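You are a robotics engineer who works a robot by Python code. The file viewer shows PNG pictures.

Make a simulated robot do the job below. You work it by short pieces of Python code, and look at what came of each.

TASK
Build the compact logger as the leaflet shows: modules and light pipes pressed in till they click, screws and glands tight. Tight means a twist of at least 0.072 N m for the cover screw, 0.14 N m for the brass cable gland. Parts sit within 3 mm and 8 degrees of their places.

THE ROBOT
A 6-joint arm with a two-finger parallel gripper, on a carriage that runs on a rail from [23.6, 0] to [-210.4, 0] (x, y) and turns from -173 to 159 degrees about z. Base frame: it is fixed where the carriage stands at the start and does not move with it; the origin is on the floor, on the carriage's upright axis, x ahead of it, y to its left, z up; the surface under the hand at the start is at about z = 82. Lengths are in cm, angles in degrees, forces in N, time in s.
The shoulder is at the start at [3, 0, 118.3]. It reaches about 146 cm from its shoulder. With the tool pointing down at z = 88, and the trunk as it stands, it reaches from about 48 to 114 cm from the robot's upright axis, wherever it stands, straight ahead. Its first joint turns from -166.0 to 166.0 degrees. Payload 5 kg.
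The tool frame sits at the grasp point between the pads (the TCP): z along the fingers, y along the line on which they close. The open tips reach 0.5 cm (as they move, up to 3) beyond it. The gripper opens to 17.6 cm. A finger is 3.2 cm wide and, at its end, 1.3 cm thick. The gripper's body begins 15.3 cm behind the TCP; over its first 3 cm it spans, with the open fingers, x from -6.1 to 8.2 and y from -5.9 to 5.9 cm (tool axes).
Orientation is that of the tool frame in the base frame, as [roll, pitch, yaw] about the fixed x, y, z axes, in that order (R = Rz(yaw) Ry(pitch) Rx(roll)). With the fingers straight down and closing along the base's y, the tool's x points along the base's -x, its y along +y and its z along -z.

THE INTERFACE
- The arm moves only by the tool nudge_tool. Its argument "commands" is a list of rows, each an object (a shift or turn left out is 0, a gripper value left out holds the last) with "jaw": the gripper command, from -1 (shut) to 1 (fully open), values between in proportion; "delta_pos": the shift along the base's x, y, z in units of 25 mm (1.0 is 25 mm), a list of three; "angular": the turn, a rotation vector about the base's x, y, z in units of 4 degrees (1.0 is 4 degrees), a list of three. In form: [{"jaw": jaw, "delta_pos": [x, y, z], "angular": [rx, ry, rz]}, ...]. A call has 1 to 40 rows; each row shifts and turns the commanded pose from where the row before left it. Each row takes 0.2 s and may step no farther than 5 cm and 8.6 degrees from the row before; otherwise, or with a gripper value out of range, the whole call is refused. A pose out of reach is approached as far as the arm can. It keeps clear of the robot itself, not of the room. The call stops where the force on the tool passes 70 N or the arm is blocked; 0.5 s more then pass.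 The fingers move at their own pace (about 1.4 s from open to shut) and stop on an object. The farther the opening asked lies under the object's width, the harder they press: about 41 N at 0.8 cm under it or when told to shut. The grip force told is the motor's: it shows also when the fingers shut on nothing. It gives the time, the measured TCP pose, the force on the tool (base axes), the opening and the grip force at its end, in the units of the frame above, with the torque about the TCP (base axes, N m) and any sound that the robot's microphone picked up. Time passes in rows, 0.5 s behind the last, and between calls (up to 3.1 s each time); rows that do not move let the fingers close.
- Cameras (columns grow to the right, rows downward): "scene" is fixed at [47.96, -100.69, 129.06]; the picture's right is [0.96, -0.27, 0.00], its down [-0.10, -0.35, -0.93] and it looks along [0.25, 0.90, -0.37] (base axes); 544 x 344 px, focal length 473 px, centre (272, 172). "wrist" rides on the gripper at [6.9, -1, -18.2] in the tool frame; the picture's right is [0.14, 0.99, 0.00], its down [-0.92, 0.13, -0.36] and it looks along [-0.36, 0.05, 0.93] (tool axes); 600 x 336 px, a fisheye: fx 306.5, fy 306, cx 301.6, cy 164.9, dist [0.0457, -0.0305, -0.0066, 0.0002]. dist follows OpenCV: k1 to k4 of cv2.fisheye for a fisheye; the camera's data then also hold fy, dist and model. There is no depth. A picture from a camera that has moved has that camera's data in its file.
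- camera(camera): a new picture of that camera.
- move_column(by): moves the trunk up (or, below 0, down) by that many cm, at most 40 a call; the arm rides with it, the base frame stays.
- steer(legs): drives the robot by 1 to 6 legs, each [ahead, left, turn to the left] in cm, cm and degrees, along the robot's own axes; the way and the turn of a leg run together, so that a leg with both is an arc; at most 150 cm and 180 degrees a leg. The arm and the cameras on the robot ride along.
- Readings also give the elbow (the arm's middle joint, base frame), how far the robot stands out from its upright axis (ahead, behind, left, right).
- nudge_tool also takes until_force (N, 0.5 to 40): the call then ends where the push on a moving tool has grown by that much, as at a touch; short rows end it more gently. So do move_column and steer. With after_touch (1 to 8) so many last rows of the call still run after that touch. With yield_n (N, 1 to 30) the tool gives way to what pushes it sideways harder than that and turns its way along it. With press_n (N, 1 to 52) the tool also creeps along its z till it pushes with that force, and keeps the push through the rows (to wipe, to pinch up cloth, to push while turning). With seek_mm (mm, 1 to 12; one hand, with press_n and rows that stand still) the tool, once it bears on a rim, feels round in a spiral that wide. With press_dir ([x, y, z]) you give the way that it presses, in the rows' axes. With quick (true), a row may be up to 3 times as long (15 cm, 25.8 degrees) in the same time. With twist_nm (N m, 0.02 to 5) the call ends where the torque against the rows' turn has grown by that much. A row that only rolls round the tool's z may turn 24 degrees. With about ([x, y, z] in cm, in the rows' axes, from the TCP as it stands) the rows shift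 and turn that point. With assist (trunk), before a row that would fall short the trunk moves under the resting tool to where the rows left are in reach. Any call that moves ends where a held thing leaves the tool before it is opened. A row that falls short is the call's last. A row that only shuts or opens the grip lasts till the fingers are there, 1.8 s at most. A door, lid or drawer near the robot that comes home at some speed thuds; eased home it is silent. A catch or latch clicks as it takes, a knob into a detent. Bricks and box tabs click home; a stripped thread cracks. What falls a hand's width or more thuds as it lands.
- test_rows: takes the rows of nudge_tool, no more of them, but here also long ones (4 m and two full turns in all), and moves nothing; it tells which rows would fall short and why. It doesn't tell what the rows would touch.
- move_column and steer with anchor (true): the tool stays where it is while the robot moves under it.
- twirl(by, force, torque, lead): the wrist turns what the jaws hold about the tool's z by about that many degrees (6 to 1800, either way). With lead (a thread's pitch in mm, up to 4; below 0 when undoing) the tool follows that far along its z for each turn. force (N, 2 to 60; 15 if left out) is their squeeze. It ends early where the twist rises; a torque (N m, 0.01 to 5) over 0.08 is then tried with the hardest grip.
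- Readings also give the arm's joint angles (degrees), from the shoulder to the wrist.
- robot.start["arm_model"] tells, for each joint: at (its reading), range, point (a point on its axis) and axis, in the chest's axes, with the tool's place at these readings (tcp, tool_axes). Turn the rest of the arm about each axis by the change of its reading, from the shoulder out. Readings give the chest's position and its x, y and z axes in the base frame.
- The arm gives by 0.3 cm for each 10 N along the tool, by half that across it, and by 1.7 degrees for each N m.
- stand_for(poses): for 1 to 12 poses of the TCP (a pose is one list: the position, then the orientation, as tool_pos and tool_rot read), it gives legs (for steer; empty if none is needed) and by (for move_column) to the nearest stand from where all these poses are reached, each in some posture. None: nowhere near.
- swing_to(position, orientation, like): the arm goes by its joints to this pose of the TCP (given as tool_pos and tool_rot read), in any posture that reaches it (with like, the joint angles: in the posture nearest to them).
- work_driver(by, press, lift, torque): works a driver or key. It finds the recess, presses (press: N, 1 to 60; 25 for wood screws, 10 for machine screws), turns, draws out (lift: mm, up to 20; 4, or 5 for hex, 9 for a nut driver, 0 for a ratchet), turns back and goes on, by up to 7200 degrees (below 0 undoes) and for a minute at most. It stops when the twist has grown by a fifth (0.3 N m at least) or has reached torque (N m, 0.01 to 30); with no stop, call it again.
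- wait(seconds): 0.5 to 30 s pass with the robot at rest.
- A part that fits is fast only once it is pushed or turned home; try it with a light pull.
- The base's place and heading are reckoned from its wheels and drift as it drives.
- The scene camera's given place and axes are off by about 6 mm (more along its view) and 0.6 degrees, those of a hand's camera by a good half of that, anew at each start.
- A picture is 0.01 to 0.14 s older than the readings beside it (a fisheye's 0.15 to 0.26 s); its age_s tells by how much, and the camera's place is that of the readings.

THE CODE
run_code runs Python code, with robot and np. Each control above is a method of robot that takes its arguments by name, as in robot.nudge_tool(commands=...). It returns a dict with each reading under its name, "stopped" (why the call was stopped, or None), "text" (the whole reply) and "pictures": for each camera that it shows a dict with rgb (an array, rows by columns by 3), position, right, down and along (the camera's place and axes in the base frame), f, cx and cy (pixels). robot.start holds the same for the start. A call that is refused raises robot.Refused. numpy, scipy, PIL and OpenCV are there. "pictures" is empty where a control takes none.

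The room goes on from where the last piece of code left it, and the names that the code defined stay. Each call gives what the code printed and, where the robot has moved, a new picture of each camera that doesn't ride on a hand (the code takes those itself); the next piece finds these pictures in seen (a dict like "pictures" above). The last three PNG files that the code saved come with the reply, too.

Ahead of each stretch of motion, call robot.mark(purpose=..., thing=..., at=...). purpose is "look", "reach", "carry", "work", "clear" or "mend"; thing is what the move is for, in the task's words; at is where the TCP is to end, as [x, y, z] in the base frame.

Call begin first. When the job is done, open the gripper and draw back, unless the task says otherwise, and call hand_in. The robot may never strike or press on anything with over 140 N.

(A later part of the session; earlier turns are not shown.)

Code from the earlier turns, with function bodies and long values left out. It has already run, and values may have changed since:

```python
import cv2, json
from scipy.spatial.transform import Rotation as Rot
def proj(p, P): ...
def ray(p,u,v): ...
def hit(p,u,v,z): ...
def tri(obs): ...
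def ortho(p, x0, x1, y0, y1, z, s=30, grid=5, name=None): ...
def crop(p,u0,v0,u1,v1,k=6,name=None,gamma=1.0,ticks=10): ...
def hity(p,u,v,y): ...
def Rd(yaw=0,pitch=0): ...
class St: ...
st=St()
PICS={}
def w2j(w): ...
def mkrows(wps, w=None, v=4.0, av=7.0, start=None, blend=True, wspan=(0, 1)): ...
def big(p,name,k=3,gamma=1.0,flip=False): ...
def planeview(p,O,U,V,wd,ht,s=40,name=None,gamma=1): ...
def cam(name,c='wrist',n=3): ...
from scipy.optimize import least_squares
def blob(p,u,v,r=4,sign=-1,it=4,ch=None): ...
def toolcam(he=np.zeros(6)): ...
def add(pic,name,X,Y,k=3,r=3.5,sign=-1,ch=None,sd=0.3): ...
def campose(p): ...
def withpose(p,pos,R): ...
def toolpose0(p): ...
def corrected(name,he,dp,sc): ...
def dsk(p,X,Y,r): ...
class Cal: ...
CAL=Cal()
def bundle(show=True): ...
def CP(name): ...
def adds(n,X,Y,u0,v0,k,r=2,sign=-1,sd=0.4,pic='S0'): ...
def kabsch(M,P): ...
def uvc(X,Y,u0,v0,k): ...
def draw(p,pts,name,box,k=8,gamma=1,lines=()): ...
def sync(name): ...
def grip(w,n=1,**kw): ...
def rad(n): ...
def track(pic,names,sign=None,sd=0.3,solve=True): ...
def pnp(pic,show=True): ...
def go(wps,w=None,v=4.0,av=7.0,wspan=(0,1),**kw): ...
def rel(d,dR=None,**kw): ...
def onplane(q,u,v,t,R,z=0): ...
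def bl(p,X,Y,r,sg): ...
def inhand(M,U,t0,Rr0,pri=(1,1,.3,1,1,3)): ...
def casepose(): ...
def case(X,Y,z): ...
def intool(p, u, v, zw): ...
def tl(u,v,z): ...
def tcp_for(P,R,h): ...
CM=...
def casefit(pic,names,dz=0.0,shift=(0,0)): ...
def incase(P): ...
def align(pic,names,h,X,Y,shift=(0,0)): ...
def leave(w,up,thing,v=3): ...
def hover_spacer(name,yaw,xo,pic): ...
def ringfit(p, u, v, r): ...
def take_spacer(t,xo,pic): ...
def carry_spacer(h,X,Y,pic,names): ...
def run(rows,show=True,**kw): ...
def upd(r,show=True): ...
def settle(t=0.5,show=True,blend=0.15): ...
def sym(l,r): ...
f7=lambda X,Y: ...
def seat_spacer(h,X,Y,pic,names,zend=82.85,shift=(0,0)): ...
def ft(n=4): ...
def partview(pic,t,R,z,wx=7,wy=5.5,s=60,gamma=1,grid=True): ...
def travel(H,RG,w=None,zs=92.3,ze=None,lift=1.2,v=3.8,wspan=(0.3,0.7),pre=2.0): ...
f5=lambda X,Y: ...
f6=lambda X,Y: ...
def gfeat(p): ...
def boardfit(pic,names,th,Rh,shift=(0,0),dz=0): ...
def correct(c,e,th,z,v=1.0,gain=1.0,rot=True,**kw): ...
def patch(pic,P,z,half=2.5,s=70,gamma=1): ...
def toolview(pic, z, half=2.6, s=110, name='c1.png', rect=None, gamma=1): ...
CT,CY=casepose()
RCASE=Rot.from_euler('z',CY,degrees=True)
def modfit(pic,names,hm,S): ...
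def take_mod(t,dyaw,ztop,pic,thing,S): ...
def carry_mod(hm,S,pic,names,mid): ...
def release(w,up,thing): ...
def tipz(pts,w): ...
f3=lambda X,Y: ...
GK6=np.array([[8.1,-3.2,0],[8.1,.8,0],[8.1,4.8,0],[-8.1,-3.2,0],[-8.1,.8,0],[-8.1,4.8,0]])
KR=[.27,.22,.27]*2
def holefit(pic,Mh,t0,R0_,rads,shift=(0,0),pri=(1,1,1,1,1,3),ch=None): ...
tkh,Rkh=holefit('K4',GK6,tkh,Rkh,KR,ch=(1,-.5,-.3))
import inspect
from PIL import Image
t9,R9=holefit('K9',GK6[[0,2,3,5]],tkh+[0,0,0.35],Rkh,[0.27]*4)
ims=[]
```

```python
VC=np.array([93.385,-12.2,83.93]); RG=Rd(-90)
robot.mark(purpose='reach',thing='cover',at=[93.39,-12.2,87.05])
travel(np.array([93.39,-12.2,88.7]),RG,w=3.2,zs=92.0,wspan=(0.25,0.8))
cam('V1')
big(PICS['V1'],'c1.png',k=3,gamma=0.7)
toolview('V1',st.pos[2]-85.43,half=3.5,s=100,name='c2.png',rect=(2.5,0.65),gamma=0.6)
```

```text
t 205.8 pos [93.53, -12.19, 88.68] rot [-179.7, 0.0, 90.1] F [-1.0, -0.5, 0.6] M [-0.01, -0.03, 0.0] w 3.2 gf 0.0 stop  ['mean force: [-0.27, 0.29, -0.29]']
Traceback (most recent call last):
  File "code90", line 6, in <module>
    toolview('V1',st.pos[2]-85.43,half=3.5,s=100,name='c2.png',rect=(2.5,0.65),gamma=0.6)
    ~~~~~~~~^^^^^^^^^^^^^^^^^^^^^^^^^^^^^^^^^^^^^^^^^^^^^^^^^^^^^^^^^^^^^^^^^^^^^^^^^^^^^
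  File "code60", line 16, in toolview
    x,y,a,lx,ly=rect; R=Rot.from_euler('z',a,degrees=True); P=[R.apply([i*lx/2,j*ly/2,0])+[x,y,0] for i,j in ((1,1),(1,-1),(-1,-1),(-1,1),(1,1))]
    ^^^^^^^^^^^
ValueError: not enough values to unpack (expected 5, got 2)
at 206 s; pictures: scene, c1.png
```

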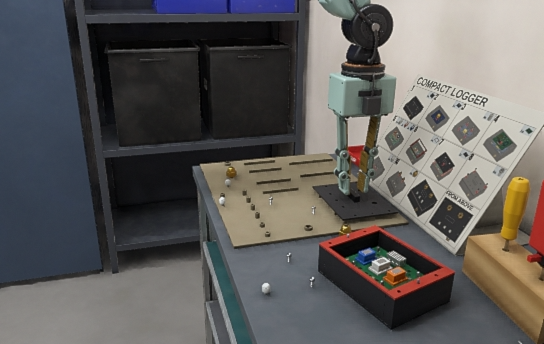

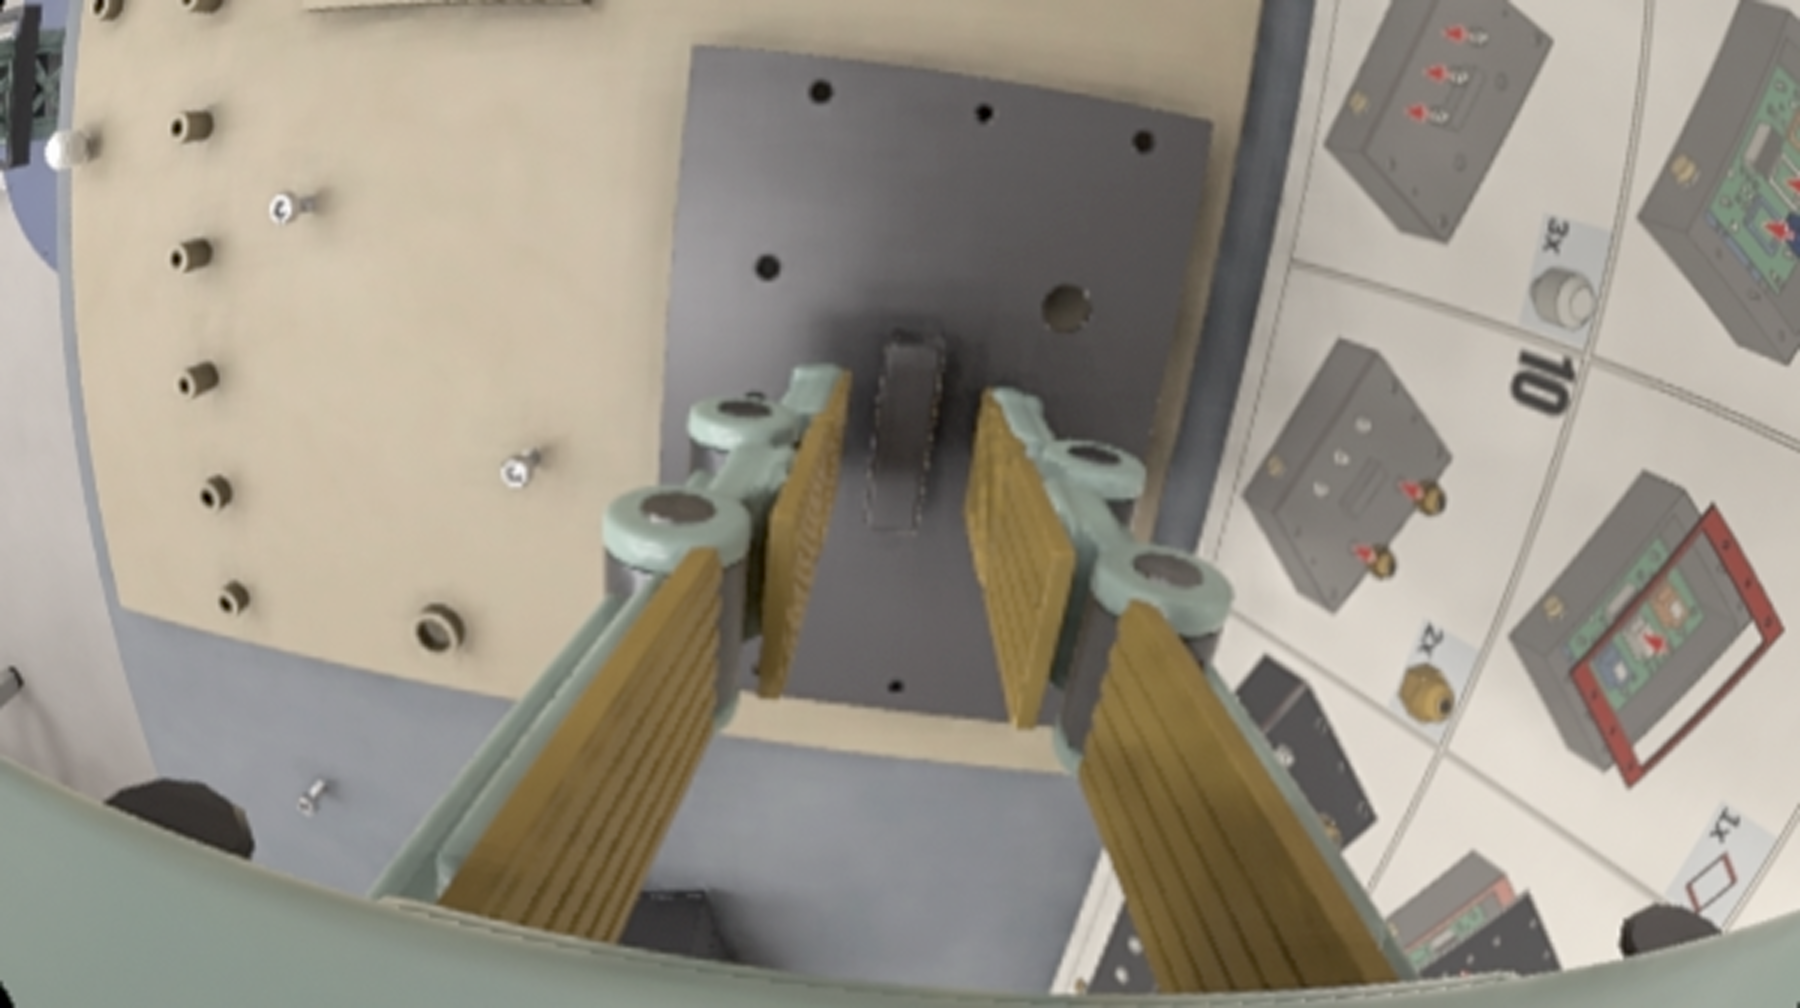

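```python
CV=np.array([[-8.1,-3.2,0],[-8.1,.8,0],[-8.1,4.8,0],[8.1,.8,0],[-3.6,-3.96,0],[-3.6,3.6,0]]); CVR=[.27,.22,.27,.22,.3,.6]
RV=Rot.from_euler('z',-90,degrees=True)
t0=st.R.inv().apply(VC-st.pos); R0_=st.R.inv()*RV
tv,Rv=holefit('V1',CV[:4],t0,R0_,CVR[:4],pri=(1,1,.3,.3,.3,3))
print(tv,Rv.as_euler('xyz',degrees=True), st.pos+st.R.apply(tv))
tc=toolcam(CAL.he)
for m,rr in zip(CV,CVR):
    P=Rv.apply(m)+tv; u,v=proj(tc,P); u,v=blob(PICS['V1'],u,v,rr*306/np.linalg.norm(P-tc['position'])+2,-1); print(m,onplane(tc,u,v,tv,Rv))
toolview('V1',tv[2]-1.5,half=3.5,s=100,name='c2.png',rect=(tv[0],tv[1],0,5,1.3),gamma=0.6)
Image.fromarray(np.hstack([crop(PICS['V1'],80,55,115,85,k=16),crop(PICS['V1'],155,140,190,170,k=16),crop(PICS['V1'],88,250,123,280,k=16)])).save('c3.png')
```

```text
inhand [-0.081  0.107  0.052 -0.017 -0.001 -0.157] res 0.10919496873657408
[-0.091 -0.013  4.802] [-179.683    0.     179.943] [ 93.492 -12.281  83.878]
[-8.1 -3.2  0. ] [-8.098 -3.197  0.   ]
[-8.1  0.8  0. ] [-8.104  0.791  0.   ]
[-8.1  4.8  0. ] [-8.098  4.803  0.   ]
[8.1 0.8 0. ] [8.1   0.799 0.   ]
[-3.6  -3.96  0.  ] [-3.588 -3.999  0.   ]
[-3.6  3.6  0. ] [-3.72   3.457  0.   ]
at 206 s; pictures: c2.png, c3.png
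```

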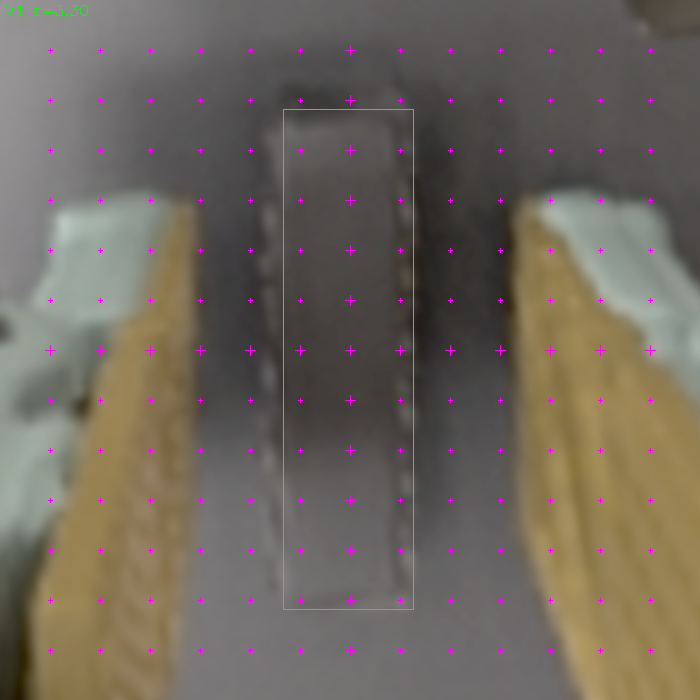

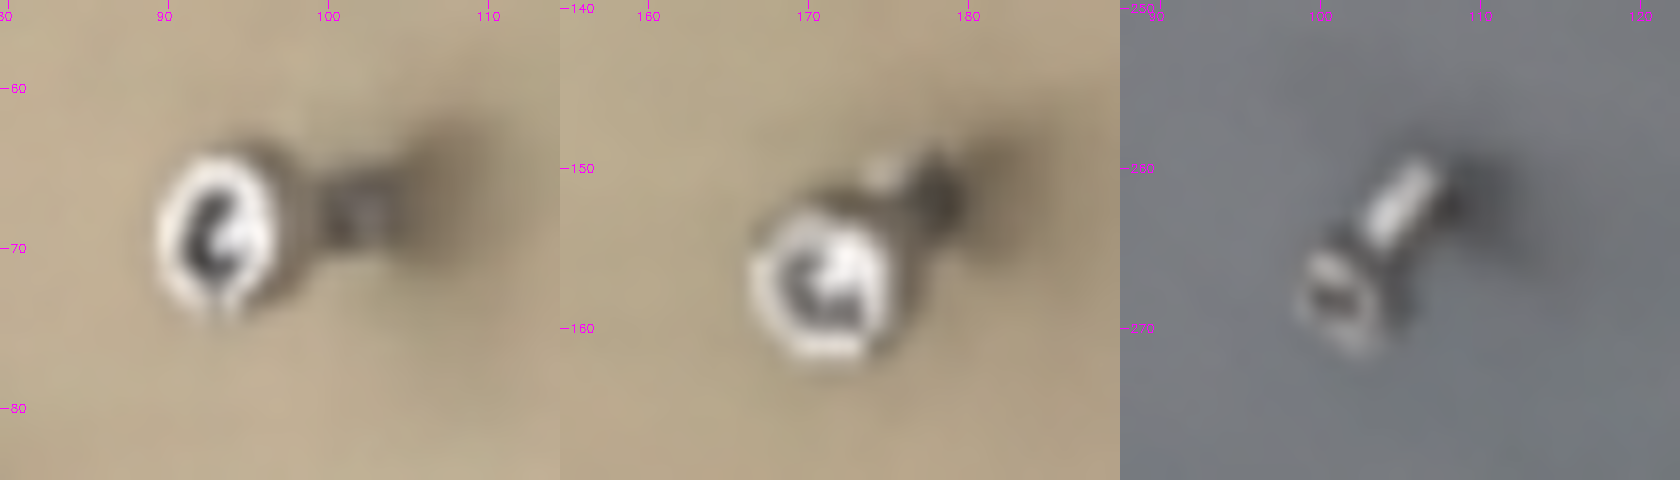

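```python
go([(np.r_[st.cmd[0]-0.08,st.cmd[1],st.pos[2]-1.68],st.cR)],v=1.0,w=2.6,until_force=6)
settle(); grip(0.5); settle()
cam('V2')
tv,Rv=holefit('V2',CV[[0,1,2,4]],np.array([-0.09,0,3.15]),Rv,[.27,.22,.27,.3],pri=(1,1,.3,.3,.3,3))
print(tv,Rv.as_euler('xyz',degrees=True))
big(PICS['V2'],'c1.png',k=3,gamma=0.7)
```

```text
t 206.8 pos [93.3, -12.06, 86.81] rot [-179.6, 0.0, 90.1] F [-0.3, 1.0, 0.1] M [0.0, 0.0, 0.0] w 2.57 gf 0.1 stop  []
t 207.3 pos [93.28, -12.06, 86.82] rot [-179.7, 0.0, 90.1] F [0.7, -0.1, 0.0] M [-0.02, -0.02, 0.01] w 2.57 gf 0.0 stop  ['mean force: [-0.33, 0.1, -0.04]']
t 208.1 pos [93.26, -12.06, 86.82] rot [-179.6, 0.0, 90.1] F [-0.9, 0.1, 0.4] M [0.02, 0.02, 0.07] w 1.38 gf 31.6 stop  ['mean force: [-0.3, 0.16, -0.1]']
t 208.6 pos [93.26, -12.06, 86.82] rot [-179.6, 0.0, 90.1] F [-0.6, -0.3, 0.1] M [0.01, 0.04, 0.0] w 1.38 gf 31.6 stop  ['mean force: [-0.55, -0.2, -0.4]']
inhand [-0.034  0.123 -0.146  0.019 -0.017  0.115] res 0.295045891814425
[-0.124  0.123  3.004] [-179.703    0.017 -179.942]
at 209 s; pictures: scene, c1.png
```

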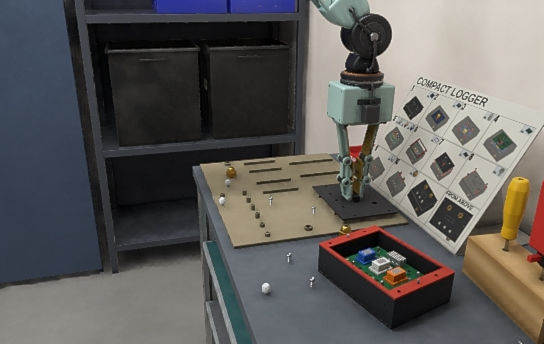

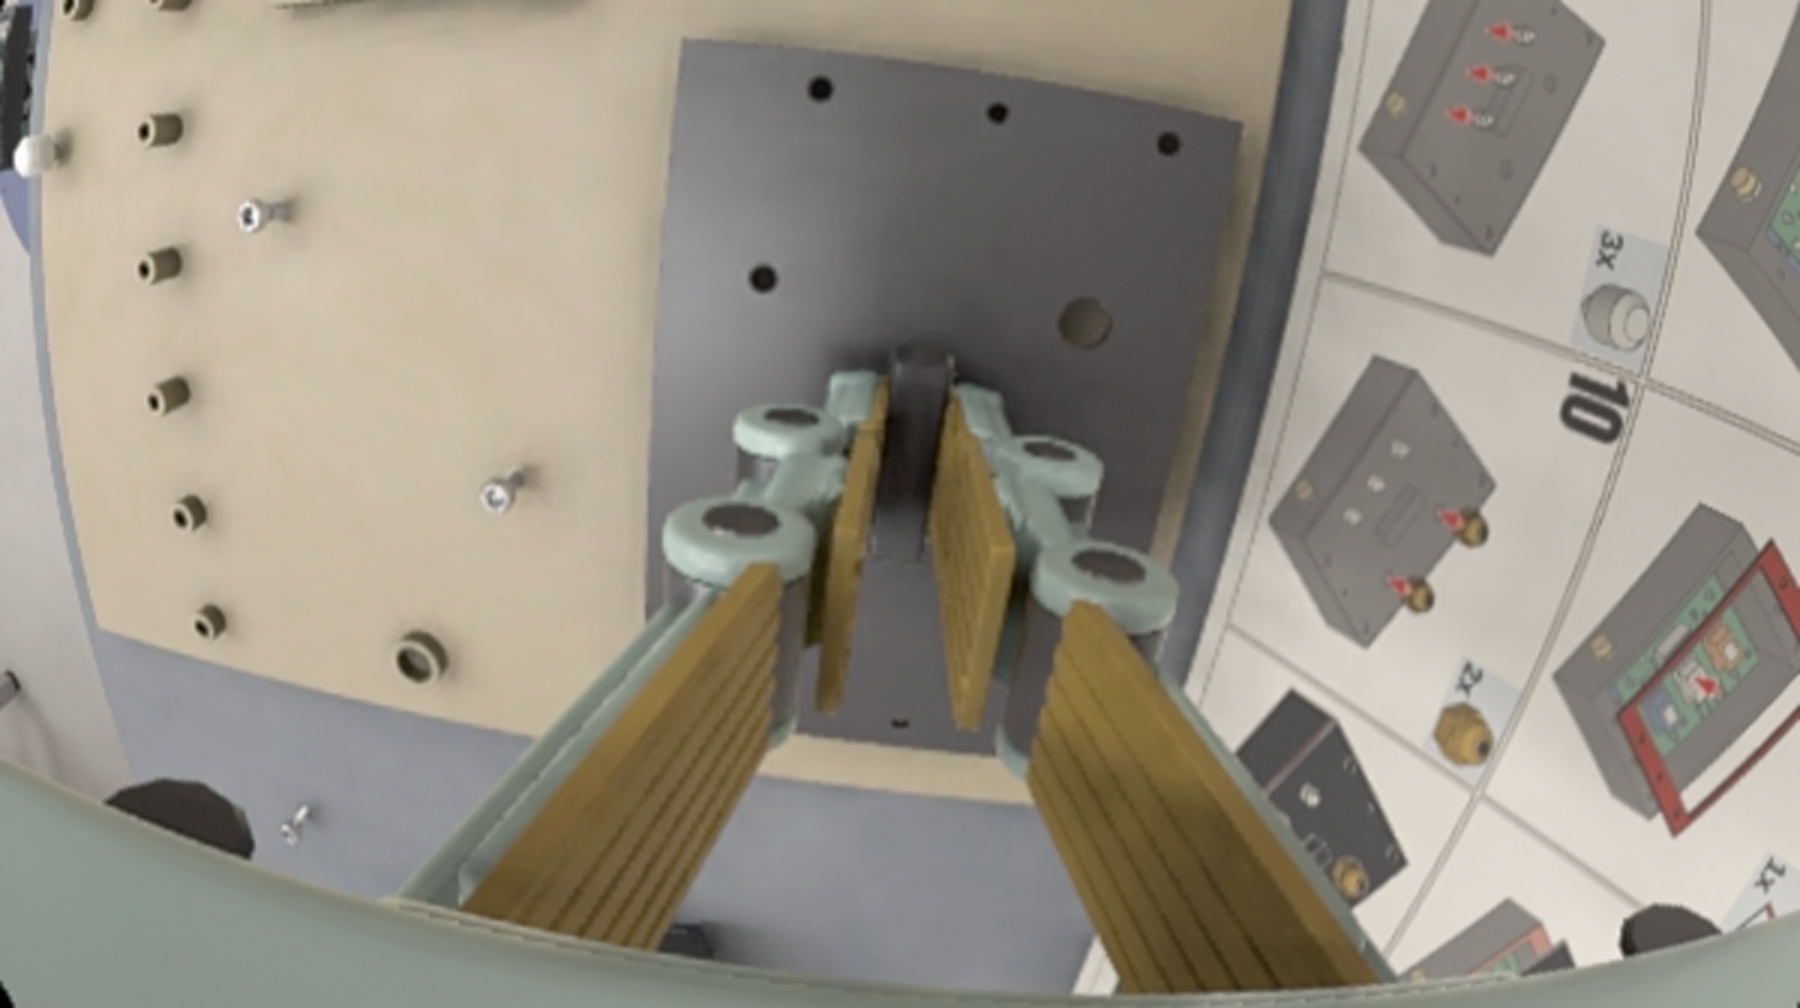

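```python
robot.mark(purpose='carry',thing='cover',at=[84.6,-42.3,91.1])
c=st.cmd.copy(); RF=Rd(CY); Hc=case(3.0,0,92.7)
rows=mkrows([(c+[0,0,2.5],st.cR),(np.array([92,-13.5,93.3]),Rd(-84)),(np.array([87.5,-25,94.0]),Rd(5)),(case(5,0,93.5),Rd(CY-5)),(Hc,RF)],None,3.2,7.0,start=(st.cmd,st.cR))
print(len(rows)); print(robot.test_rows(commands=rows)['text'][:400])
run(rows); settle(); cam('V3')
big(PICS['V3'],'c1.png',k=3,gamma=0.7)
```

```text
32
every row is in reach
t 215.5 pos [84.06, -39.33, 92.74] rot [-179.9, 0.1, -74.6] F [0.2, -0.5, -3.0] M [-0.04, -0.01, -0.04] w 1.38 gf 31.3 stop  []
t 216.0 pos [84.05, -39.32, 92.74] rot [-179.8, -0.1, -74.6] F [-0.3, -0.1, -2.5] M [0.02, 0.01, -0.03] w 1.38 gf 30.9 stop  ['mean force: [-0.01, -0.02, -2.94]']
at 216 s; pictures: scene, c1.png
```

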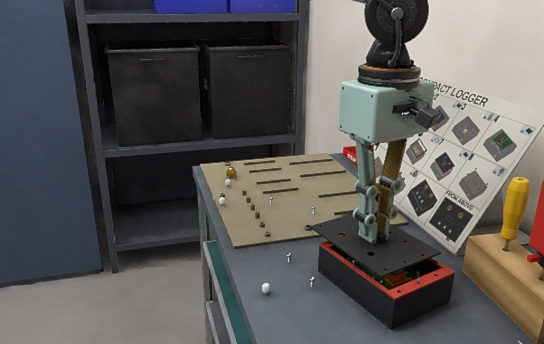

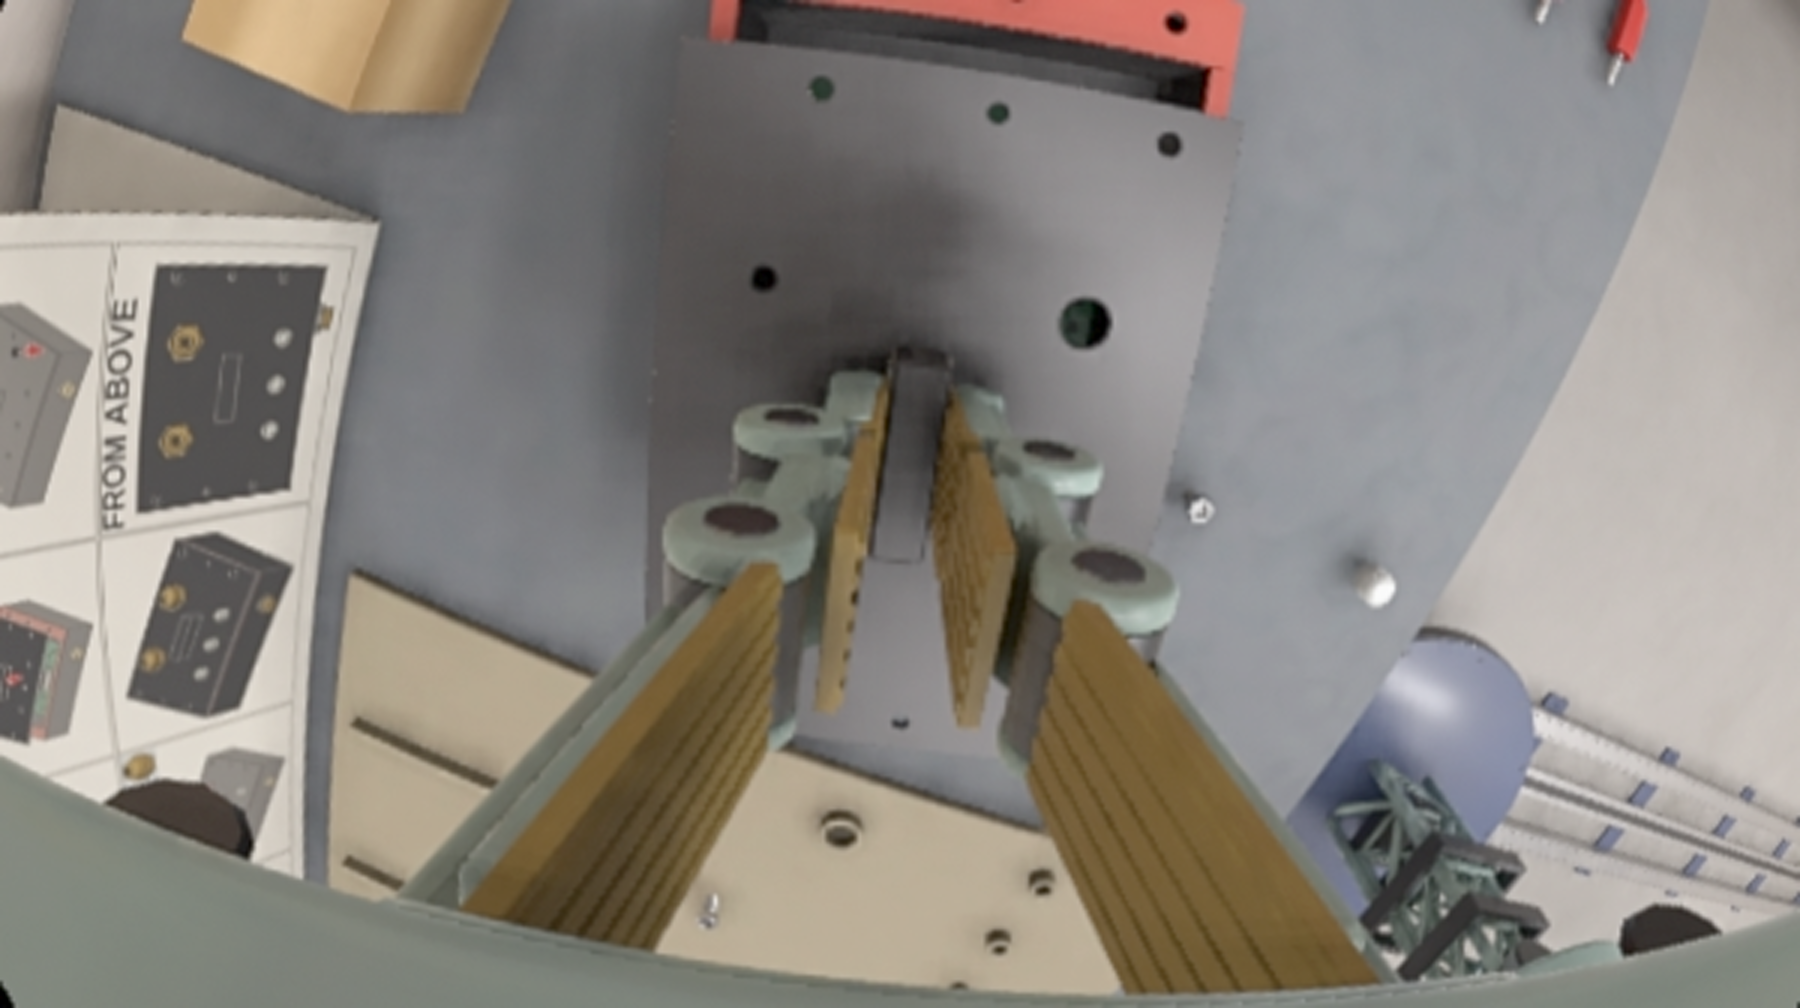

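```python
def edgept(pic,q,P,N,rng=0.35,ch=(1,-.5,-.5)):
    # sub-pixel edge along N through P on a plane; returns offset in cm and pixel
    g=(PICS[pic]['rgb'].astype(np.float32)@np.array(ch,np.float32))
    s=np.arange(-rng,rng+1e-6,0.01); T=np.cross(N,[0,0,1.]); pr=0
    for k in (-.1,0,.1):
        uv=proj(q,P+s[:,None]*N+k*T).astype(np.float32); pr=pr+cv2.remap(g,uv[:,0][None],uv[:,1][None],cv2.INTER_LINEAR)[0]
    a,b=pr[:12].mean(),pr[-12:].mean(); f=np.clip((pr-a)/(b-a),0,1); o=rng-f.sum()*0.01+0.005
    return o,proj(q,P+o*N)
ZG=87.75
CMo=dict(CM)
for n in ('h1','h2','h3','h4'): CM[n]=CM[n][:2]+(ZG,)
q=casefit('K9',['h1','h2','h3','h4'],shift=(0,3))
ex,ey=RCASE.apply([1,0,0]),RCASE.apply([0,1,0])
for X,Y,N in [(7.2,-4,ex),(7.2,0,ex),(7.2,4,ex),(-7.2,0,ex),(9,-4,ex),(9,4,ex),(-9,0,ex),(8,6.5,ey),(8,-6.5,ey),(6,6.5,ey),(6,-6.5,ey),(6,5.9,ey),(6,-5.9,ey)]:
    print(X,Y,round(edgept('K9',q,case(X,Y,ZG),N,0.3)[0],3))
tv,Rv=holefit('V3',CV[[0,1,2,4,3]],tv,Rv,[.27,.22,.27,.3,.22],pri=(1,1,.3,.3,.3,3))
print(tv,Rv.as_euler('xyz',degrees=True))
q=CP('V3'); print(incase(q['t']+q['Rt'].apply(tv)),(RCASE.inv()*q['Rt']*Rv).as_euler('xyz',degrees=True))
draw(q,[case(*CM[n]) for n in ('h3','h4','d2')],'c1.png',(225,0,425,60),k=8,lines=[[case(-7.2,y,ZG) for y in np.linspace(-5.9,5.9,10)],[case(x,6.5,ZG) for x in (-9,-8,-7,-5)],[case(x,-6.5,ZG) for x in (-9,-8,-7,-5)]])
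```

```text
K9 dp [ 0.099  0.154  0.036  0.012 -0.006  0.055] res {'h1': [-0.1, -0.0], 'h2': [0.1, 0.0], 'h3': [-0.0, -0.1], 'h4': [0.1, 0.1]}
7.2 -4 -0.027
7.2 0 -0.035
7.2 4 -0.034
-7.2 0 0.056
9 -4 -0.006
9 4 -0.009
-9 0 -0.006
8 6.5 -0.013
8 -6.5 -0.012
6 6.5 -0.014
6 -6.5 -0.017
6 5.9 -0.035
6 -5.9 0.038
inhand [ 0.001  0.022 -0.028  0.018 -0.067 -0.017] res 0.3590794940976707
[-0.123  0.145  2.976] [-179.721    0.084 -179.959]
[ 3.235 -0.264 89.755] [ 0.148 -0.114 -0.186]
at 216 s; pictures: c1.png
```

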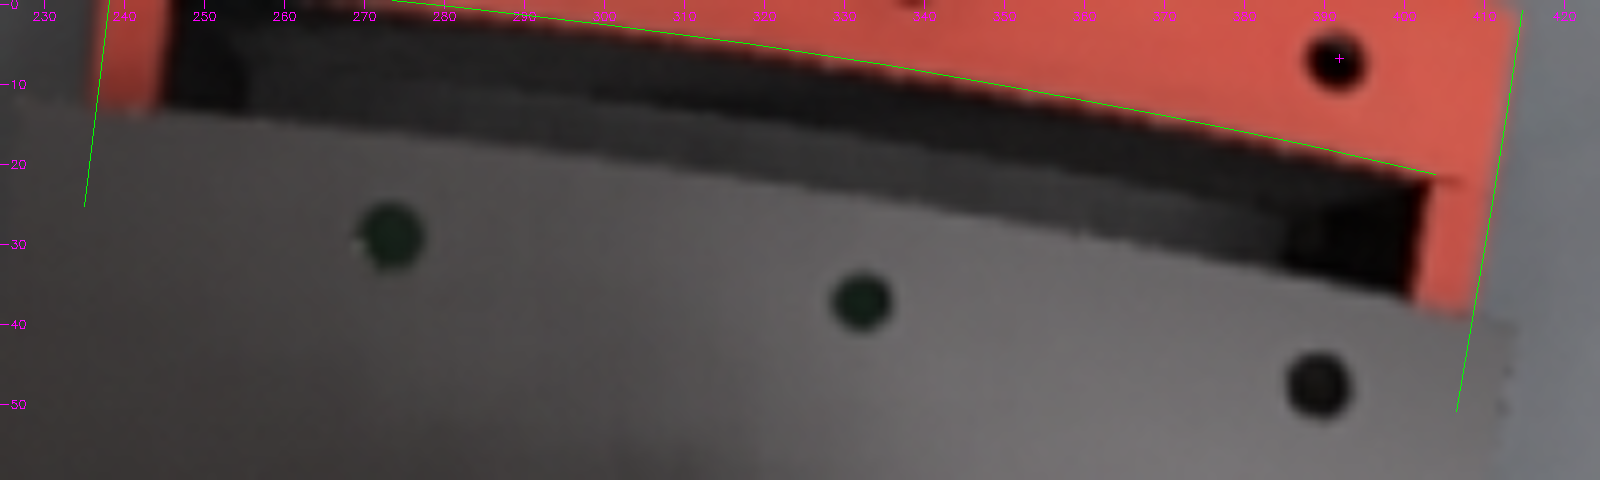

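```python
def gaskfit(pic,edges,holes):
    q=CP(pic); E=[]
    for X,Y,ax in edges:
        N=ex if ax==0 else ey; o,uv=edgept(pic,q,case(X,Y,ZG),N,0.28); E.append((uv,ax,(X,Y)[ax]))
    Hh=[]
    for n in holes:
        P=case(*CM[n]); u,v=proj(q,P); Hh.append((P,np.array(blob(PICS[pic],u,v,.27*306/np.linalg.norm(P-q['position'])+1.8,-1))))
    def f(dp):
        q=corrected(pic,CAL.he,dp,CAL.sc)
        return np.r_[dp/[.15,.15,.07,.12,.12,.2],[(incase(hit(q,*uv,ZG))[ax]-val)/0.03 for uv,ax,val in E],np.ravel([(proj(q,P)-u)/0.3 for P,u in Hh])]
    s=least_squares(f,np.zeros(6),loss='soft_l1'); CAL.dp[pic]=s.x; print(pic,s.x,s.fun[6:].round(1)); return CP(pic)
q=gaskfit('V3',[(-7.16,y,0) for y in (-3.5,-1.5,1,3,5)]+[(-8.3,6.487,1),(-6.7,6.487,1),(-6.6,-6.487,1),(-6.6,-5.865,1),(-6.6,5.865,1)],['h3'])
c=incase(q['t']+q['Rt'].apply(tv)); e=(RCASE.inv()*q['Rt']*Rv).as_euler('xyz',degrees=True); print(c,e, st.cmd-st.pos)
d=RCASE.apply([-c[0],-c[1],0]); dR=Rot.from_euler('z',-e[2],degrees=True)
tgt=st.pos+d+[0,0,89.3-c[2]]
go([(tgt+[0,0,0.2],dR*st.cR),(tgt,dR*st.cR)],v=1.2,until_force=5); settle(); cam('V4'); cam('V4s','scene')
q2=corrected('V4',CAL.he,CAL.dp['V3'],CAL.sc); print(incase(q2['t']+q2['Rt'].apply(tv)),(RCASE.inv()*q2['Rt']*Rv).as_euler('xyz',degrees=True))
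draw(q2,[case(*CM['d2']),case(*CM['h3']),case(*CM['h4'])],'c1.png',(255,15,405,65),k=11,gamma=0.7)
crop(PICS['V4s'],305,215,465,335,k=8,name='c2.png',gamma=0.6)
```

```text
V3 [-0.055 -0.036 -0.043  0.012  0.013  0.151] [-3.4  0.2  0.2 -0.2 -0.4  0.2  0.4 -0.7  0.1  0.2  0.5 -1.3]
[ 3.216 -0.201 89.712] [ 0.157 -0.129 -0.035] [-0.23  -0.029 -0.034]
t 218.0 pos [84.72, -42.46, 92.2] rot [-179.8, -0.1, -74.6] F [-0.9, -0.7, -4.1] M [-0.01, -0.04, 0.01] w 1.38 gf 31.6 stop  []
t 218.5 pos [84.71, -42.47, 92.2] rot [-179.8, -0.1, -74.6] F [-0.7, -0.2, -2.8] M [-0.03, -0.02, 0.01] w 1.38 gf 31.9 stop  ['mean force: [0.39, 0.08, -2.94]']
[-0.021  0.028 89.162] [ 0.214 -0.13  -0.192]
at 218 s; pictures: scene, c1.png, c2.png
```

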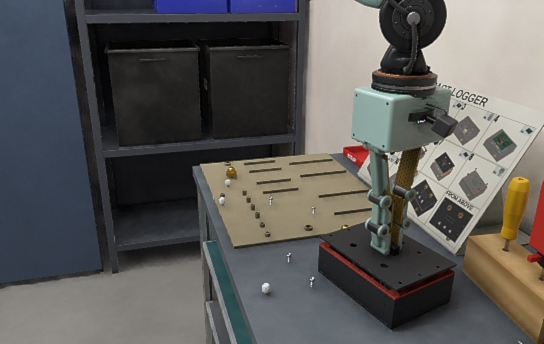

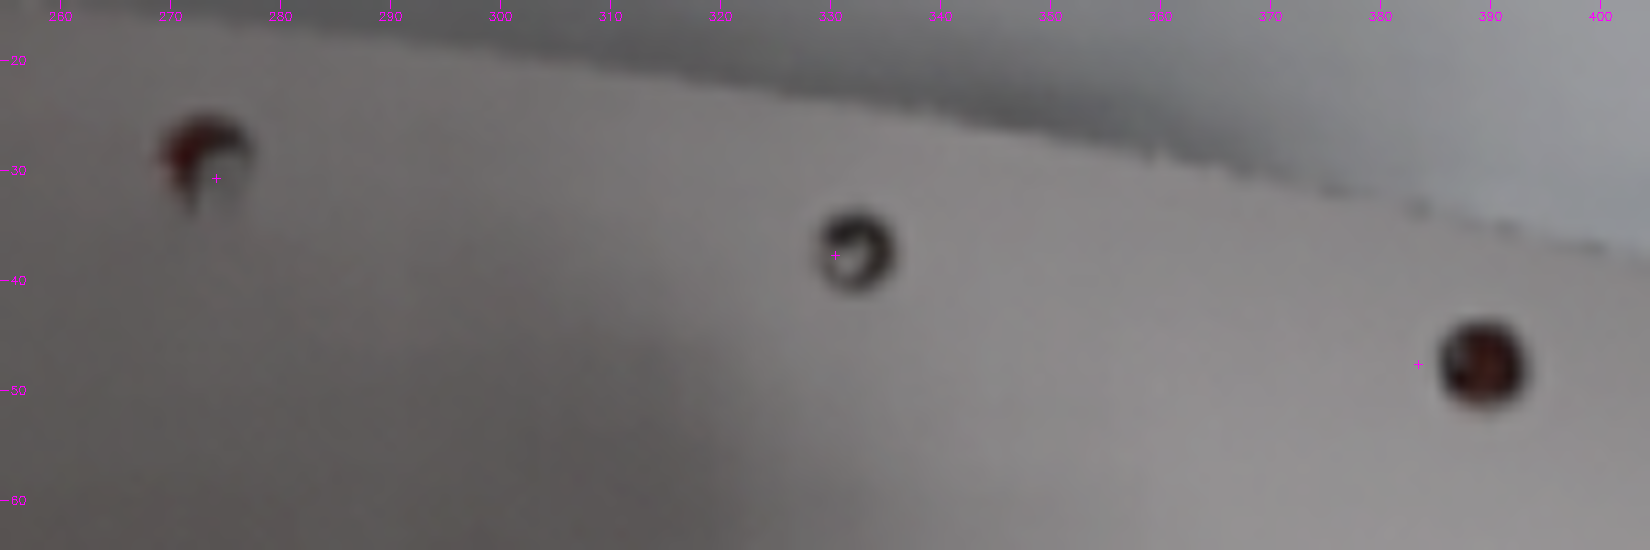

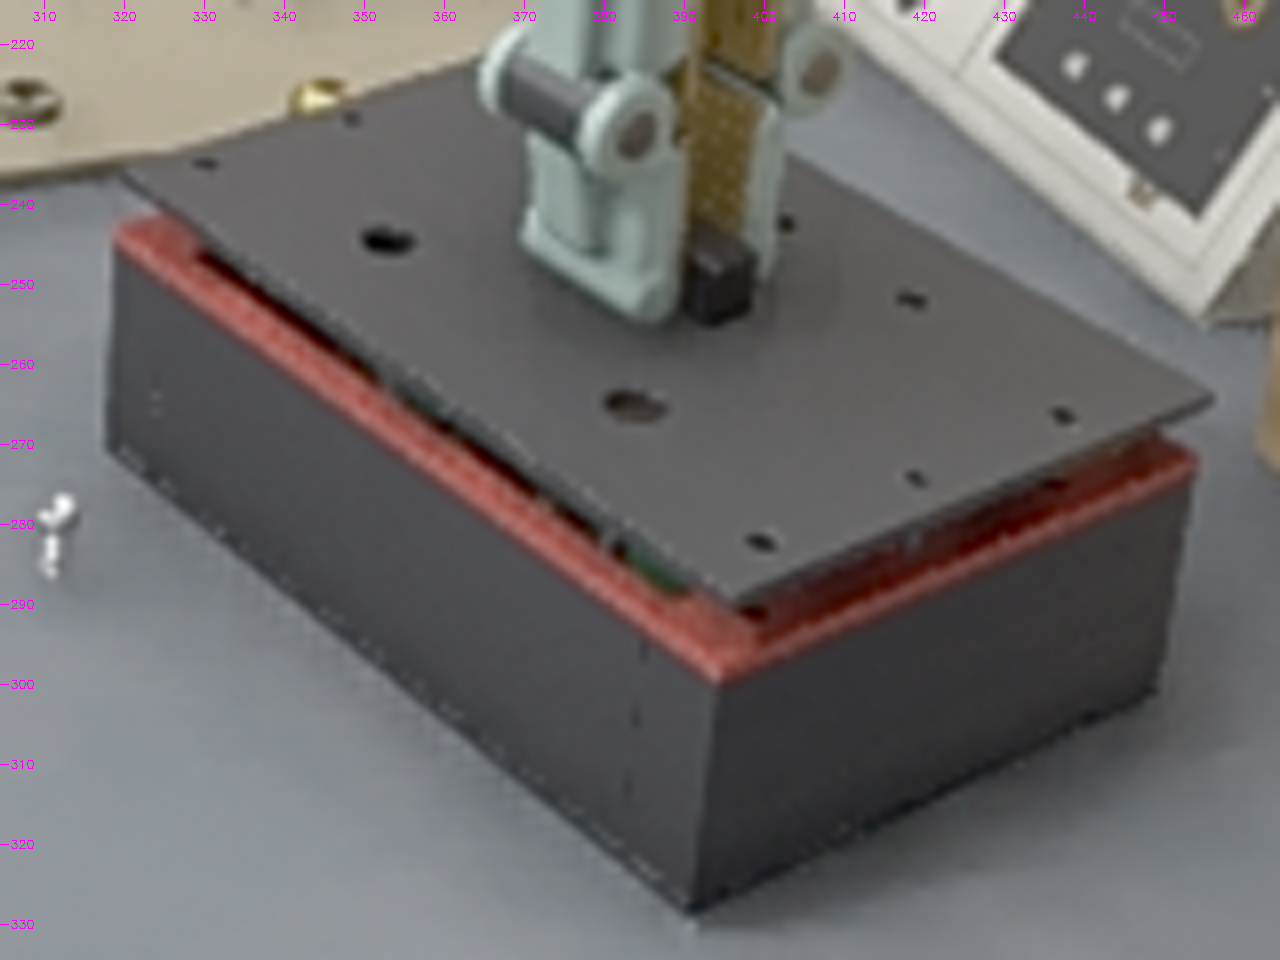

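```python
go([(st.cmd+[0,0,-1.45],Rot.from_euler('z',0.1,degrees=True)*st.cR)],v=0.25,until_force=7); settle(); cam('V5'); cam('V5s','scene')
tv5,Rv5=holefit('V5',CV[[0,2,4]],tv,Rv,[.27,.27,.3],pri=(1,1,.3,.3,.3,3))
q2=corrected('V5',CAL.he,CAL.dp['V3'],CAL.sc); print(incase(q2['t']+q2['Rt'].apply(tv5)),(RCASE.inv()*q2['Rt']*Rv5).as_euler('xyz',degrees=True))
draw(q2,[case(*CM['d2'])],'c1.png',(255,15,405,65),k=11,gamma=0.7)
crop(PICS['V5s'],305,215,465,335,k=8,name='c2.png',gamma=0.6)
```

```text
t 220.8 pos [84.73, -42.4, 91.15] rot [-179.9, 0.1, -74.6] F [0.0, -0.7, -3.7] M [0.03, 0.07, 0.04] w 1.38 gf 31.8 stop stopped in row 8: the force on the tool changed by as much as was aske []
t 221.3 pos [84.74, -42.41, 91.14] rot [-179.9, 0.0, -74.6] F [-0.2, 0.2, -2.1] M [0.01, 0.02, 0.04] w 1.38 gf 31.1 stop  ['mean force: [-0.17, -0.28, -2.35]']
inhand [ 0.022 -0.061 -0.081  0.017  0.044  0.12 ] res 0.6480773919714126
[-0.015 -0.043 88.235] [ 0.117 -0.043 -0.288]
at 221 s; pictures: scene, c1.png, c2.png
```

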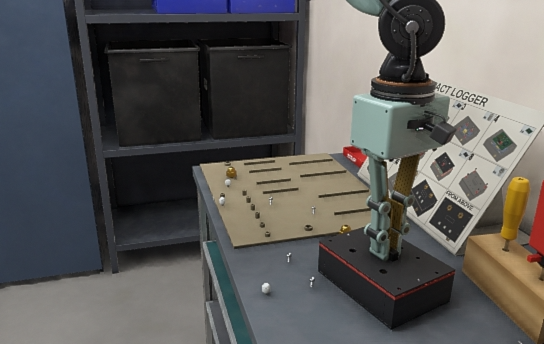

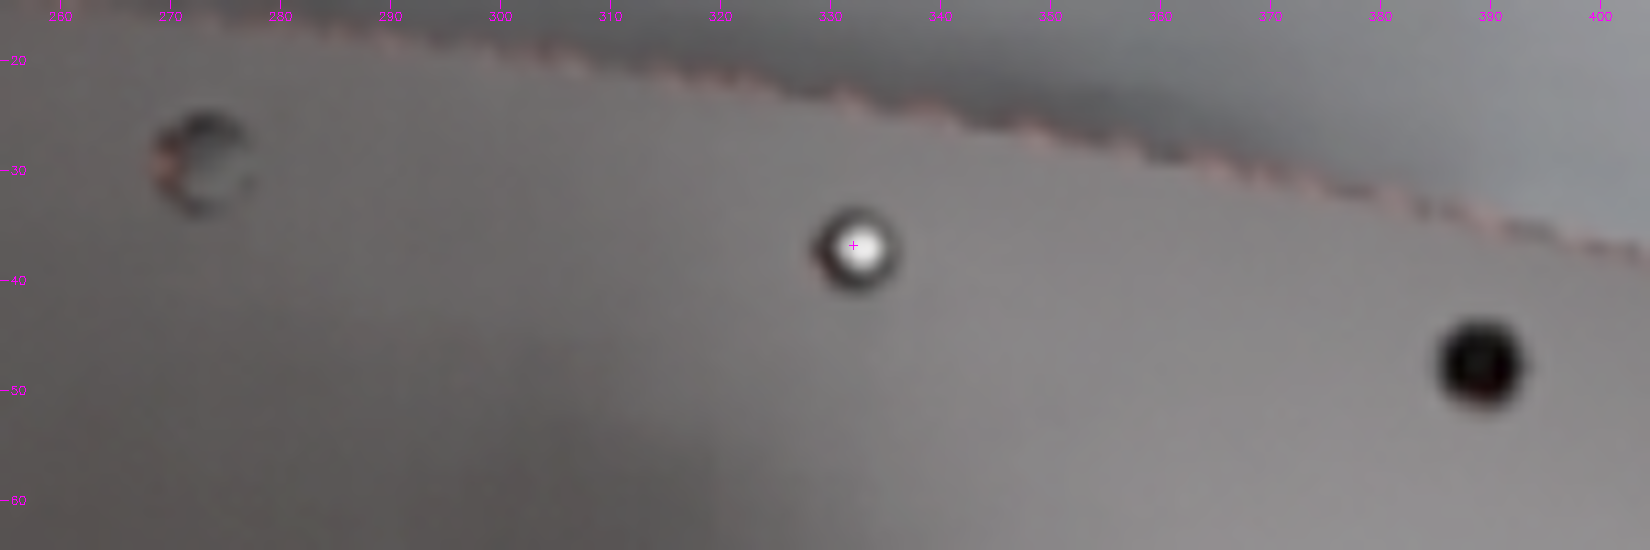

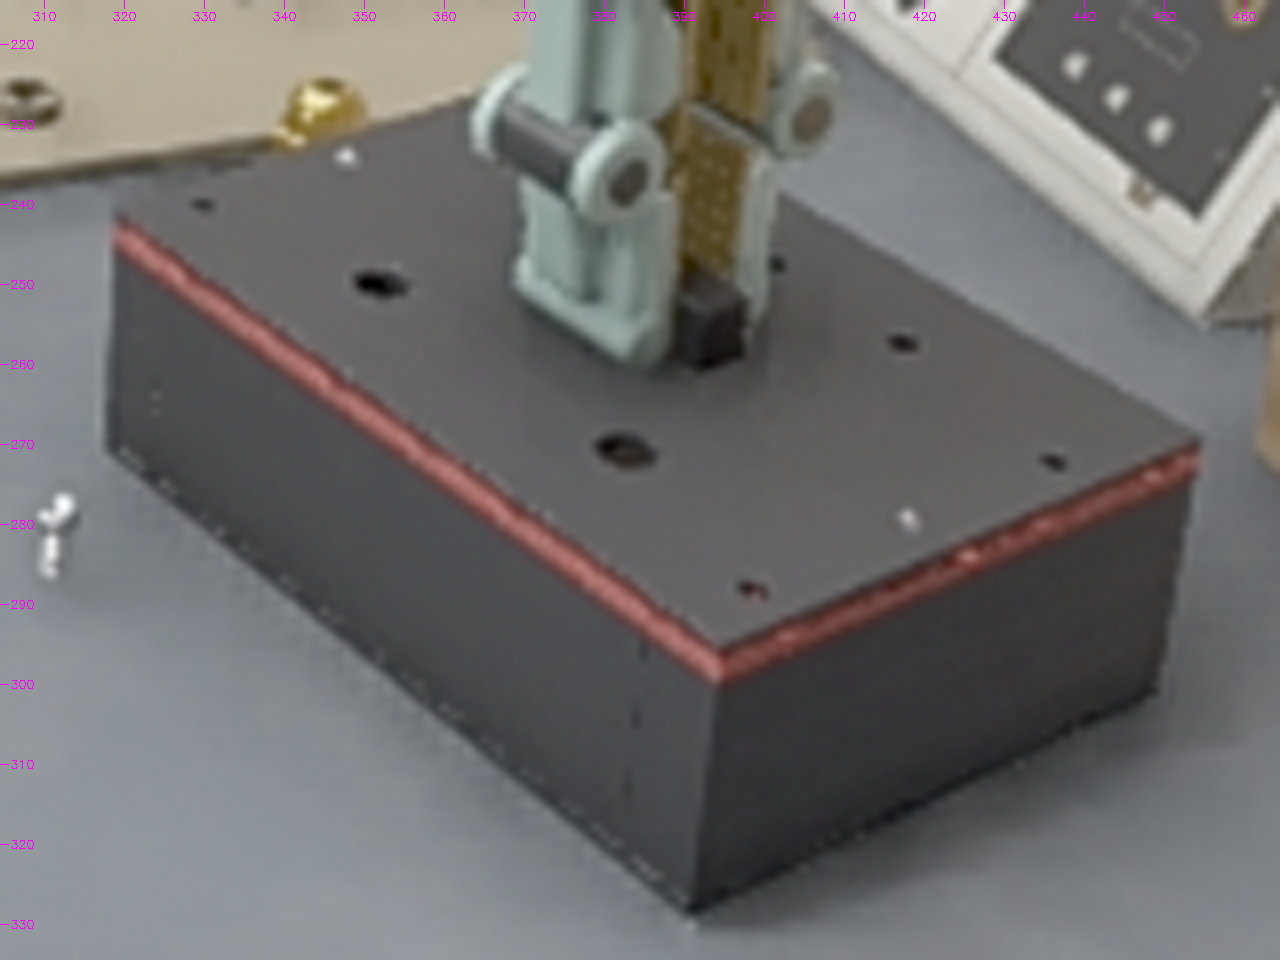

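```python
leave(2.6,4,'cover'); settle(); cam('V6'); cam('V6s','scene')
crop(PICS['V6s'],440,130,544,344,k=6,name='c1.png',gamma=0.8)
big(PICS['L2'],'c2.png',k=3,gamma=0.8)
big(PICS['C1'],'c3.png',k=3,gamma=0.8)
```

```text
t 222.5 pos [84.74, -42.41, 91.14] rot [-179.9, 0.0, -74.1] F [-0.3, -0.6, -0.4] M [0.02, -0.05, -0.01] w 2.65 gf 0.1 stop  ['mean force: [-0.31, -0.23, -0.03]']
at 223 s; pictures: scene, c1.png, c2.png, c3.png
```

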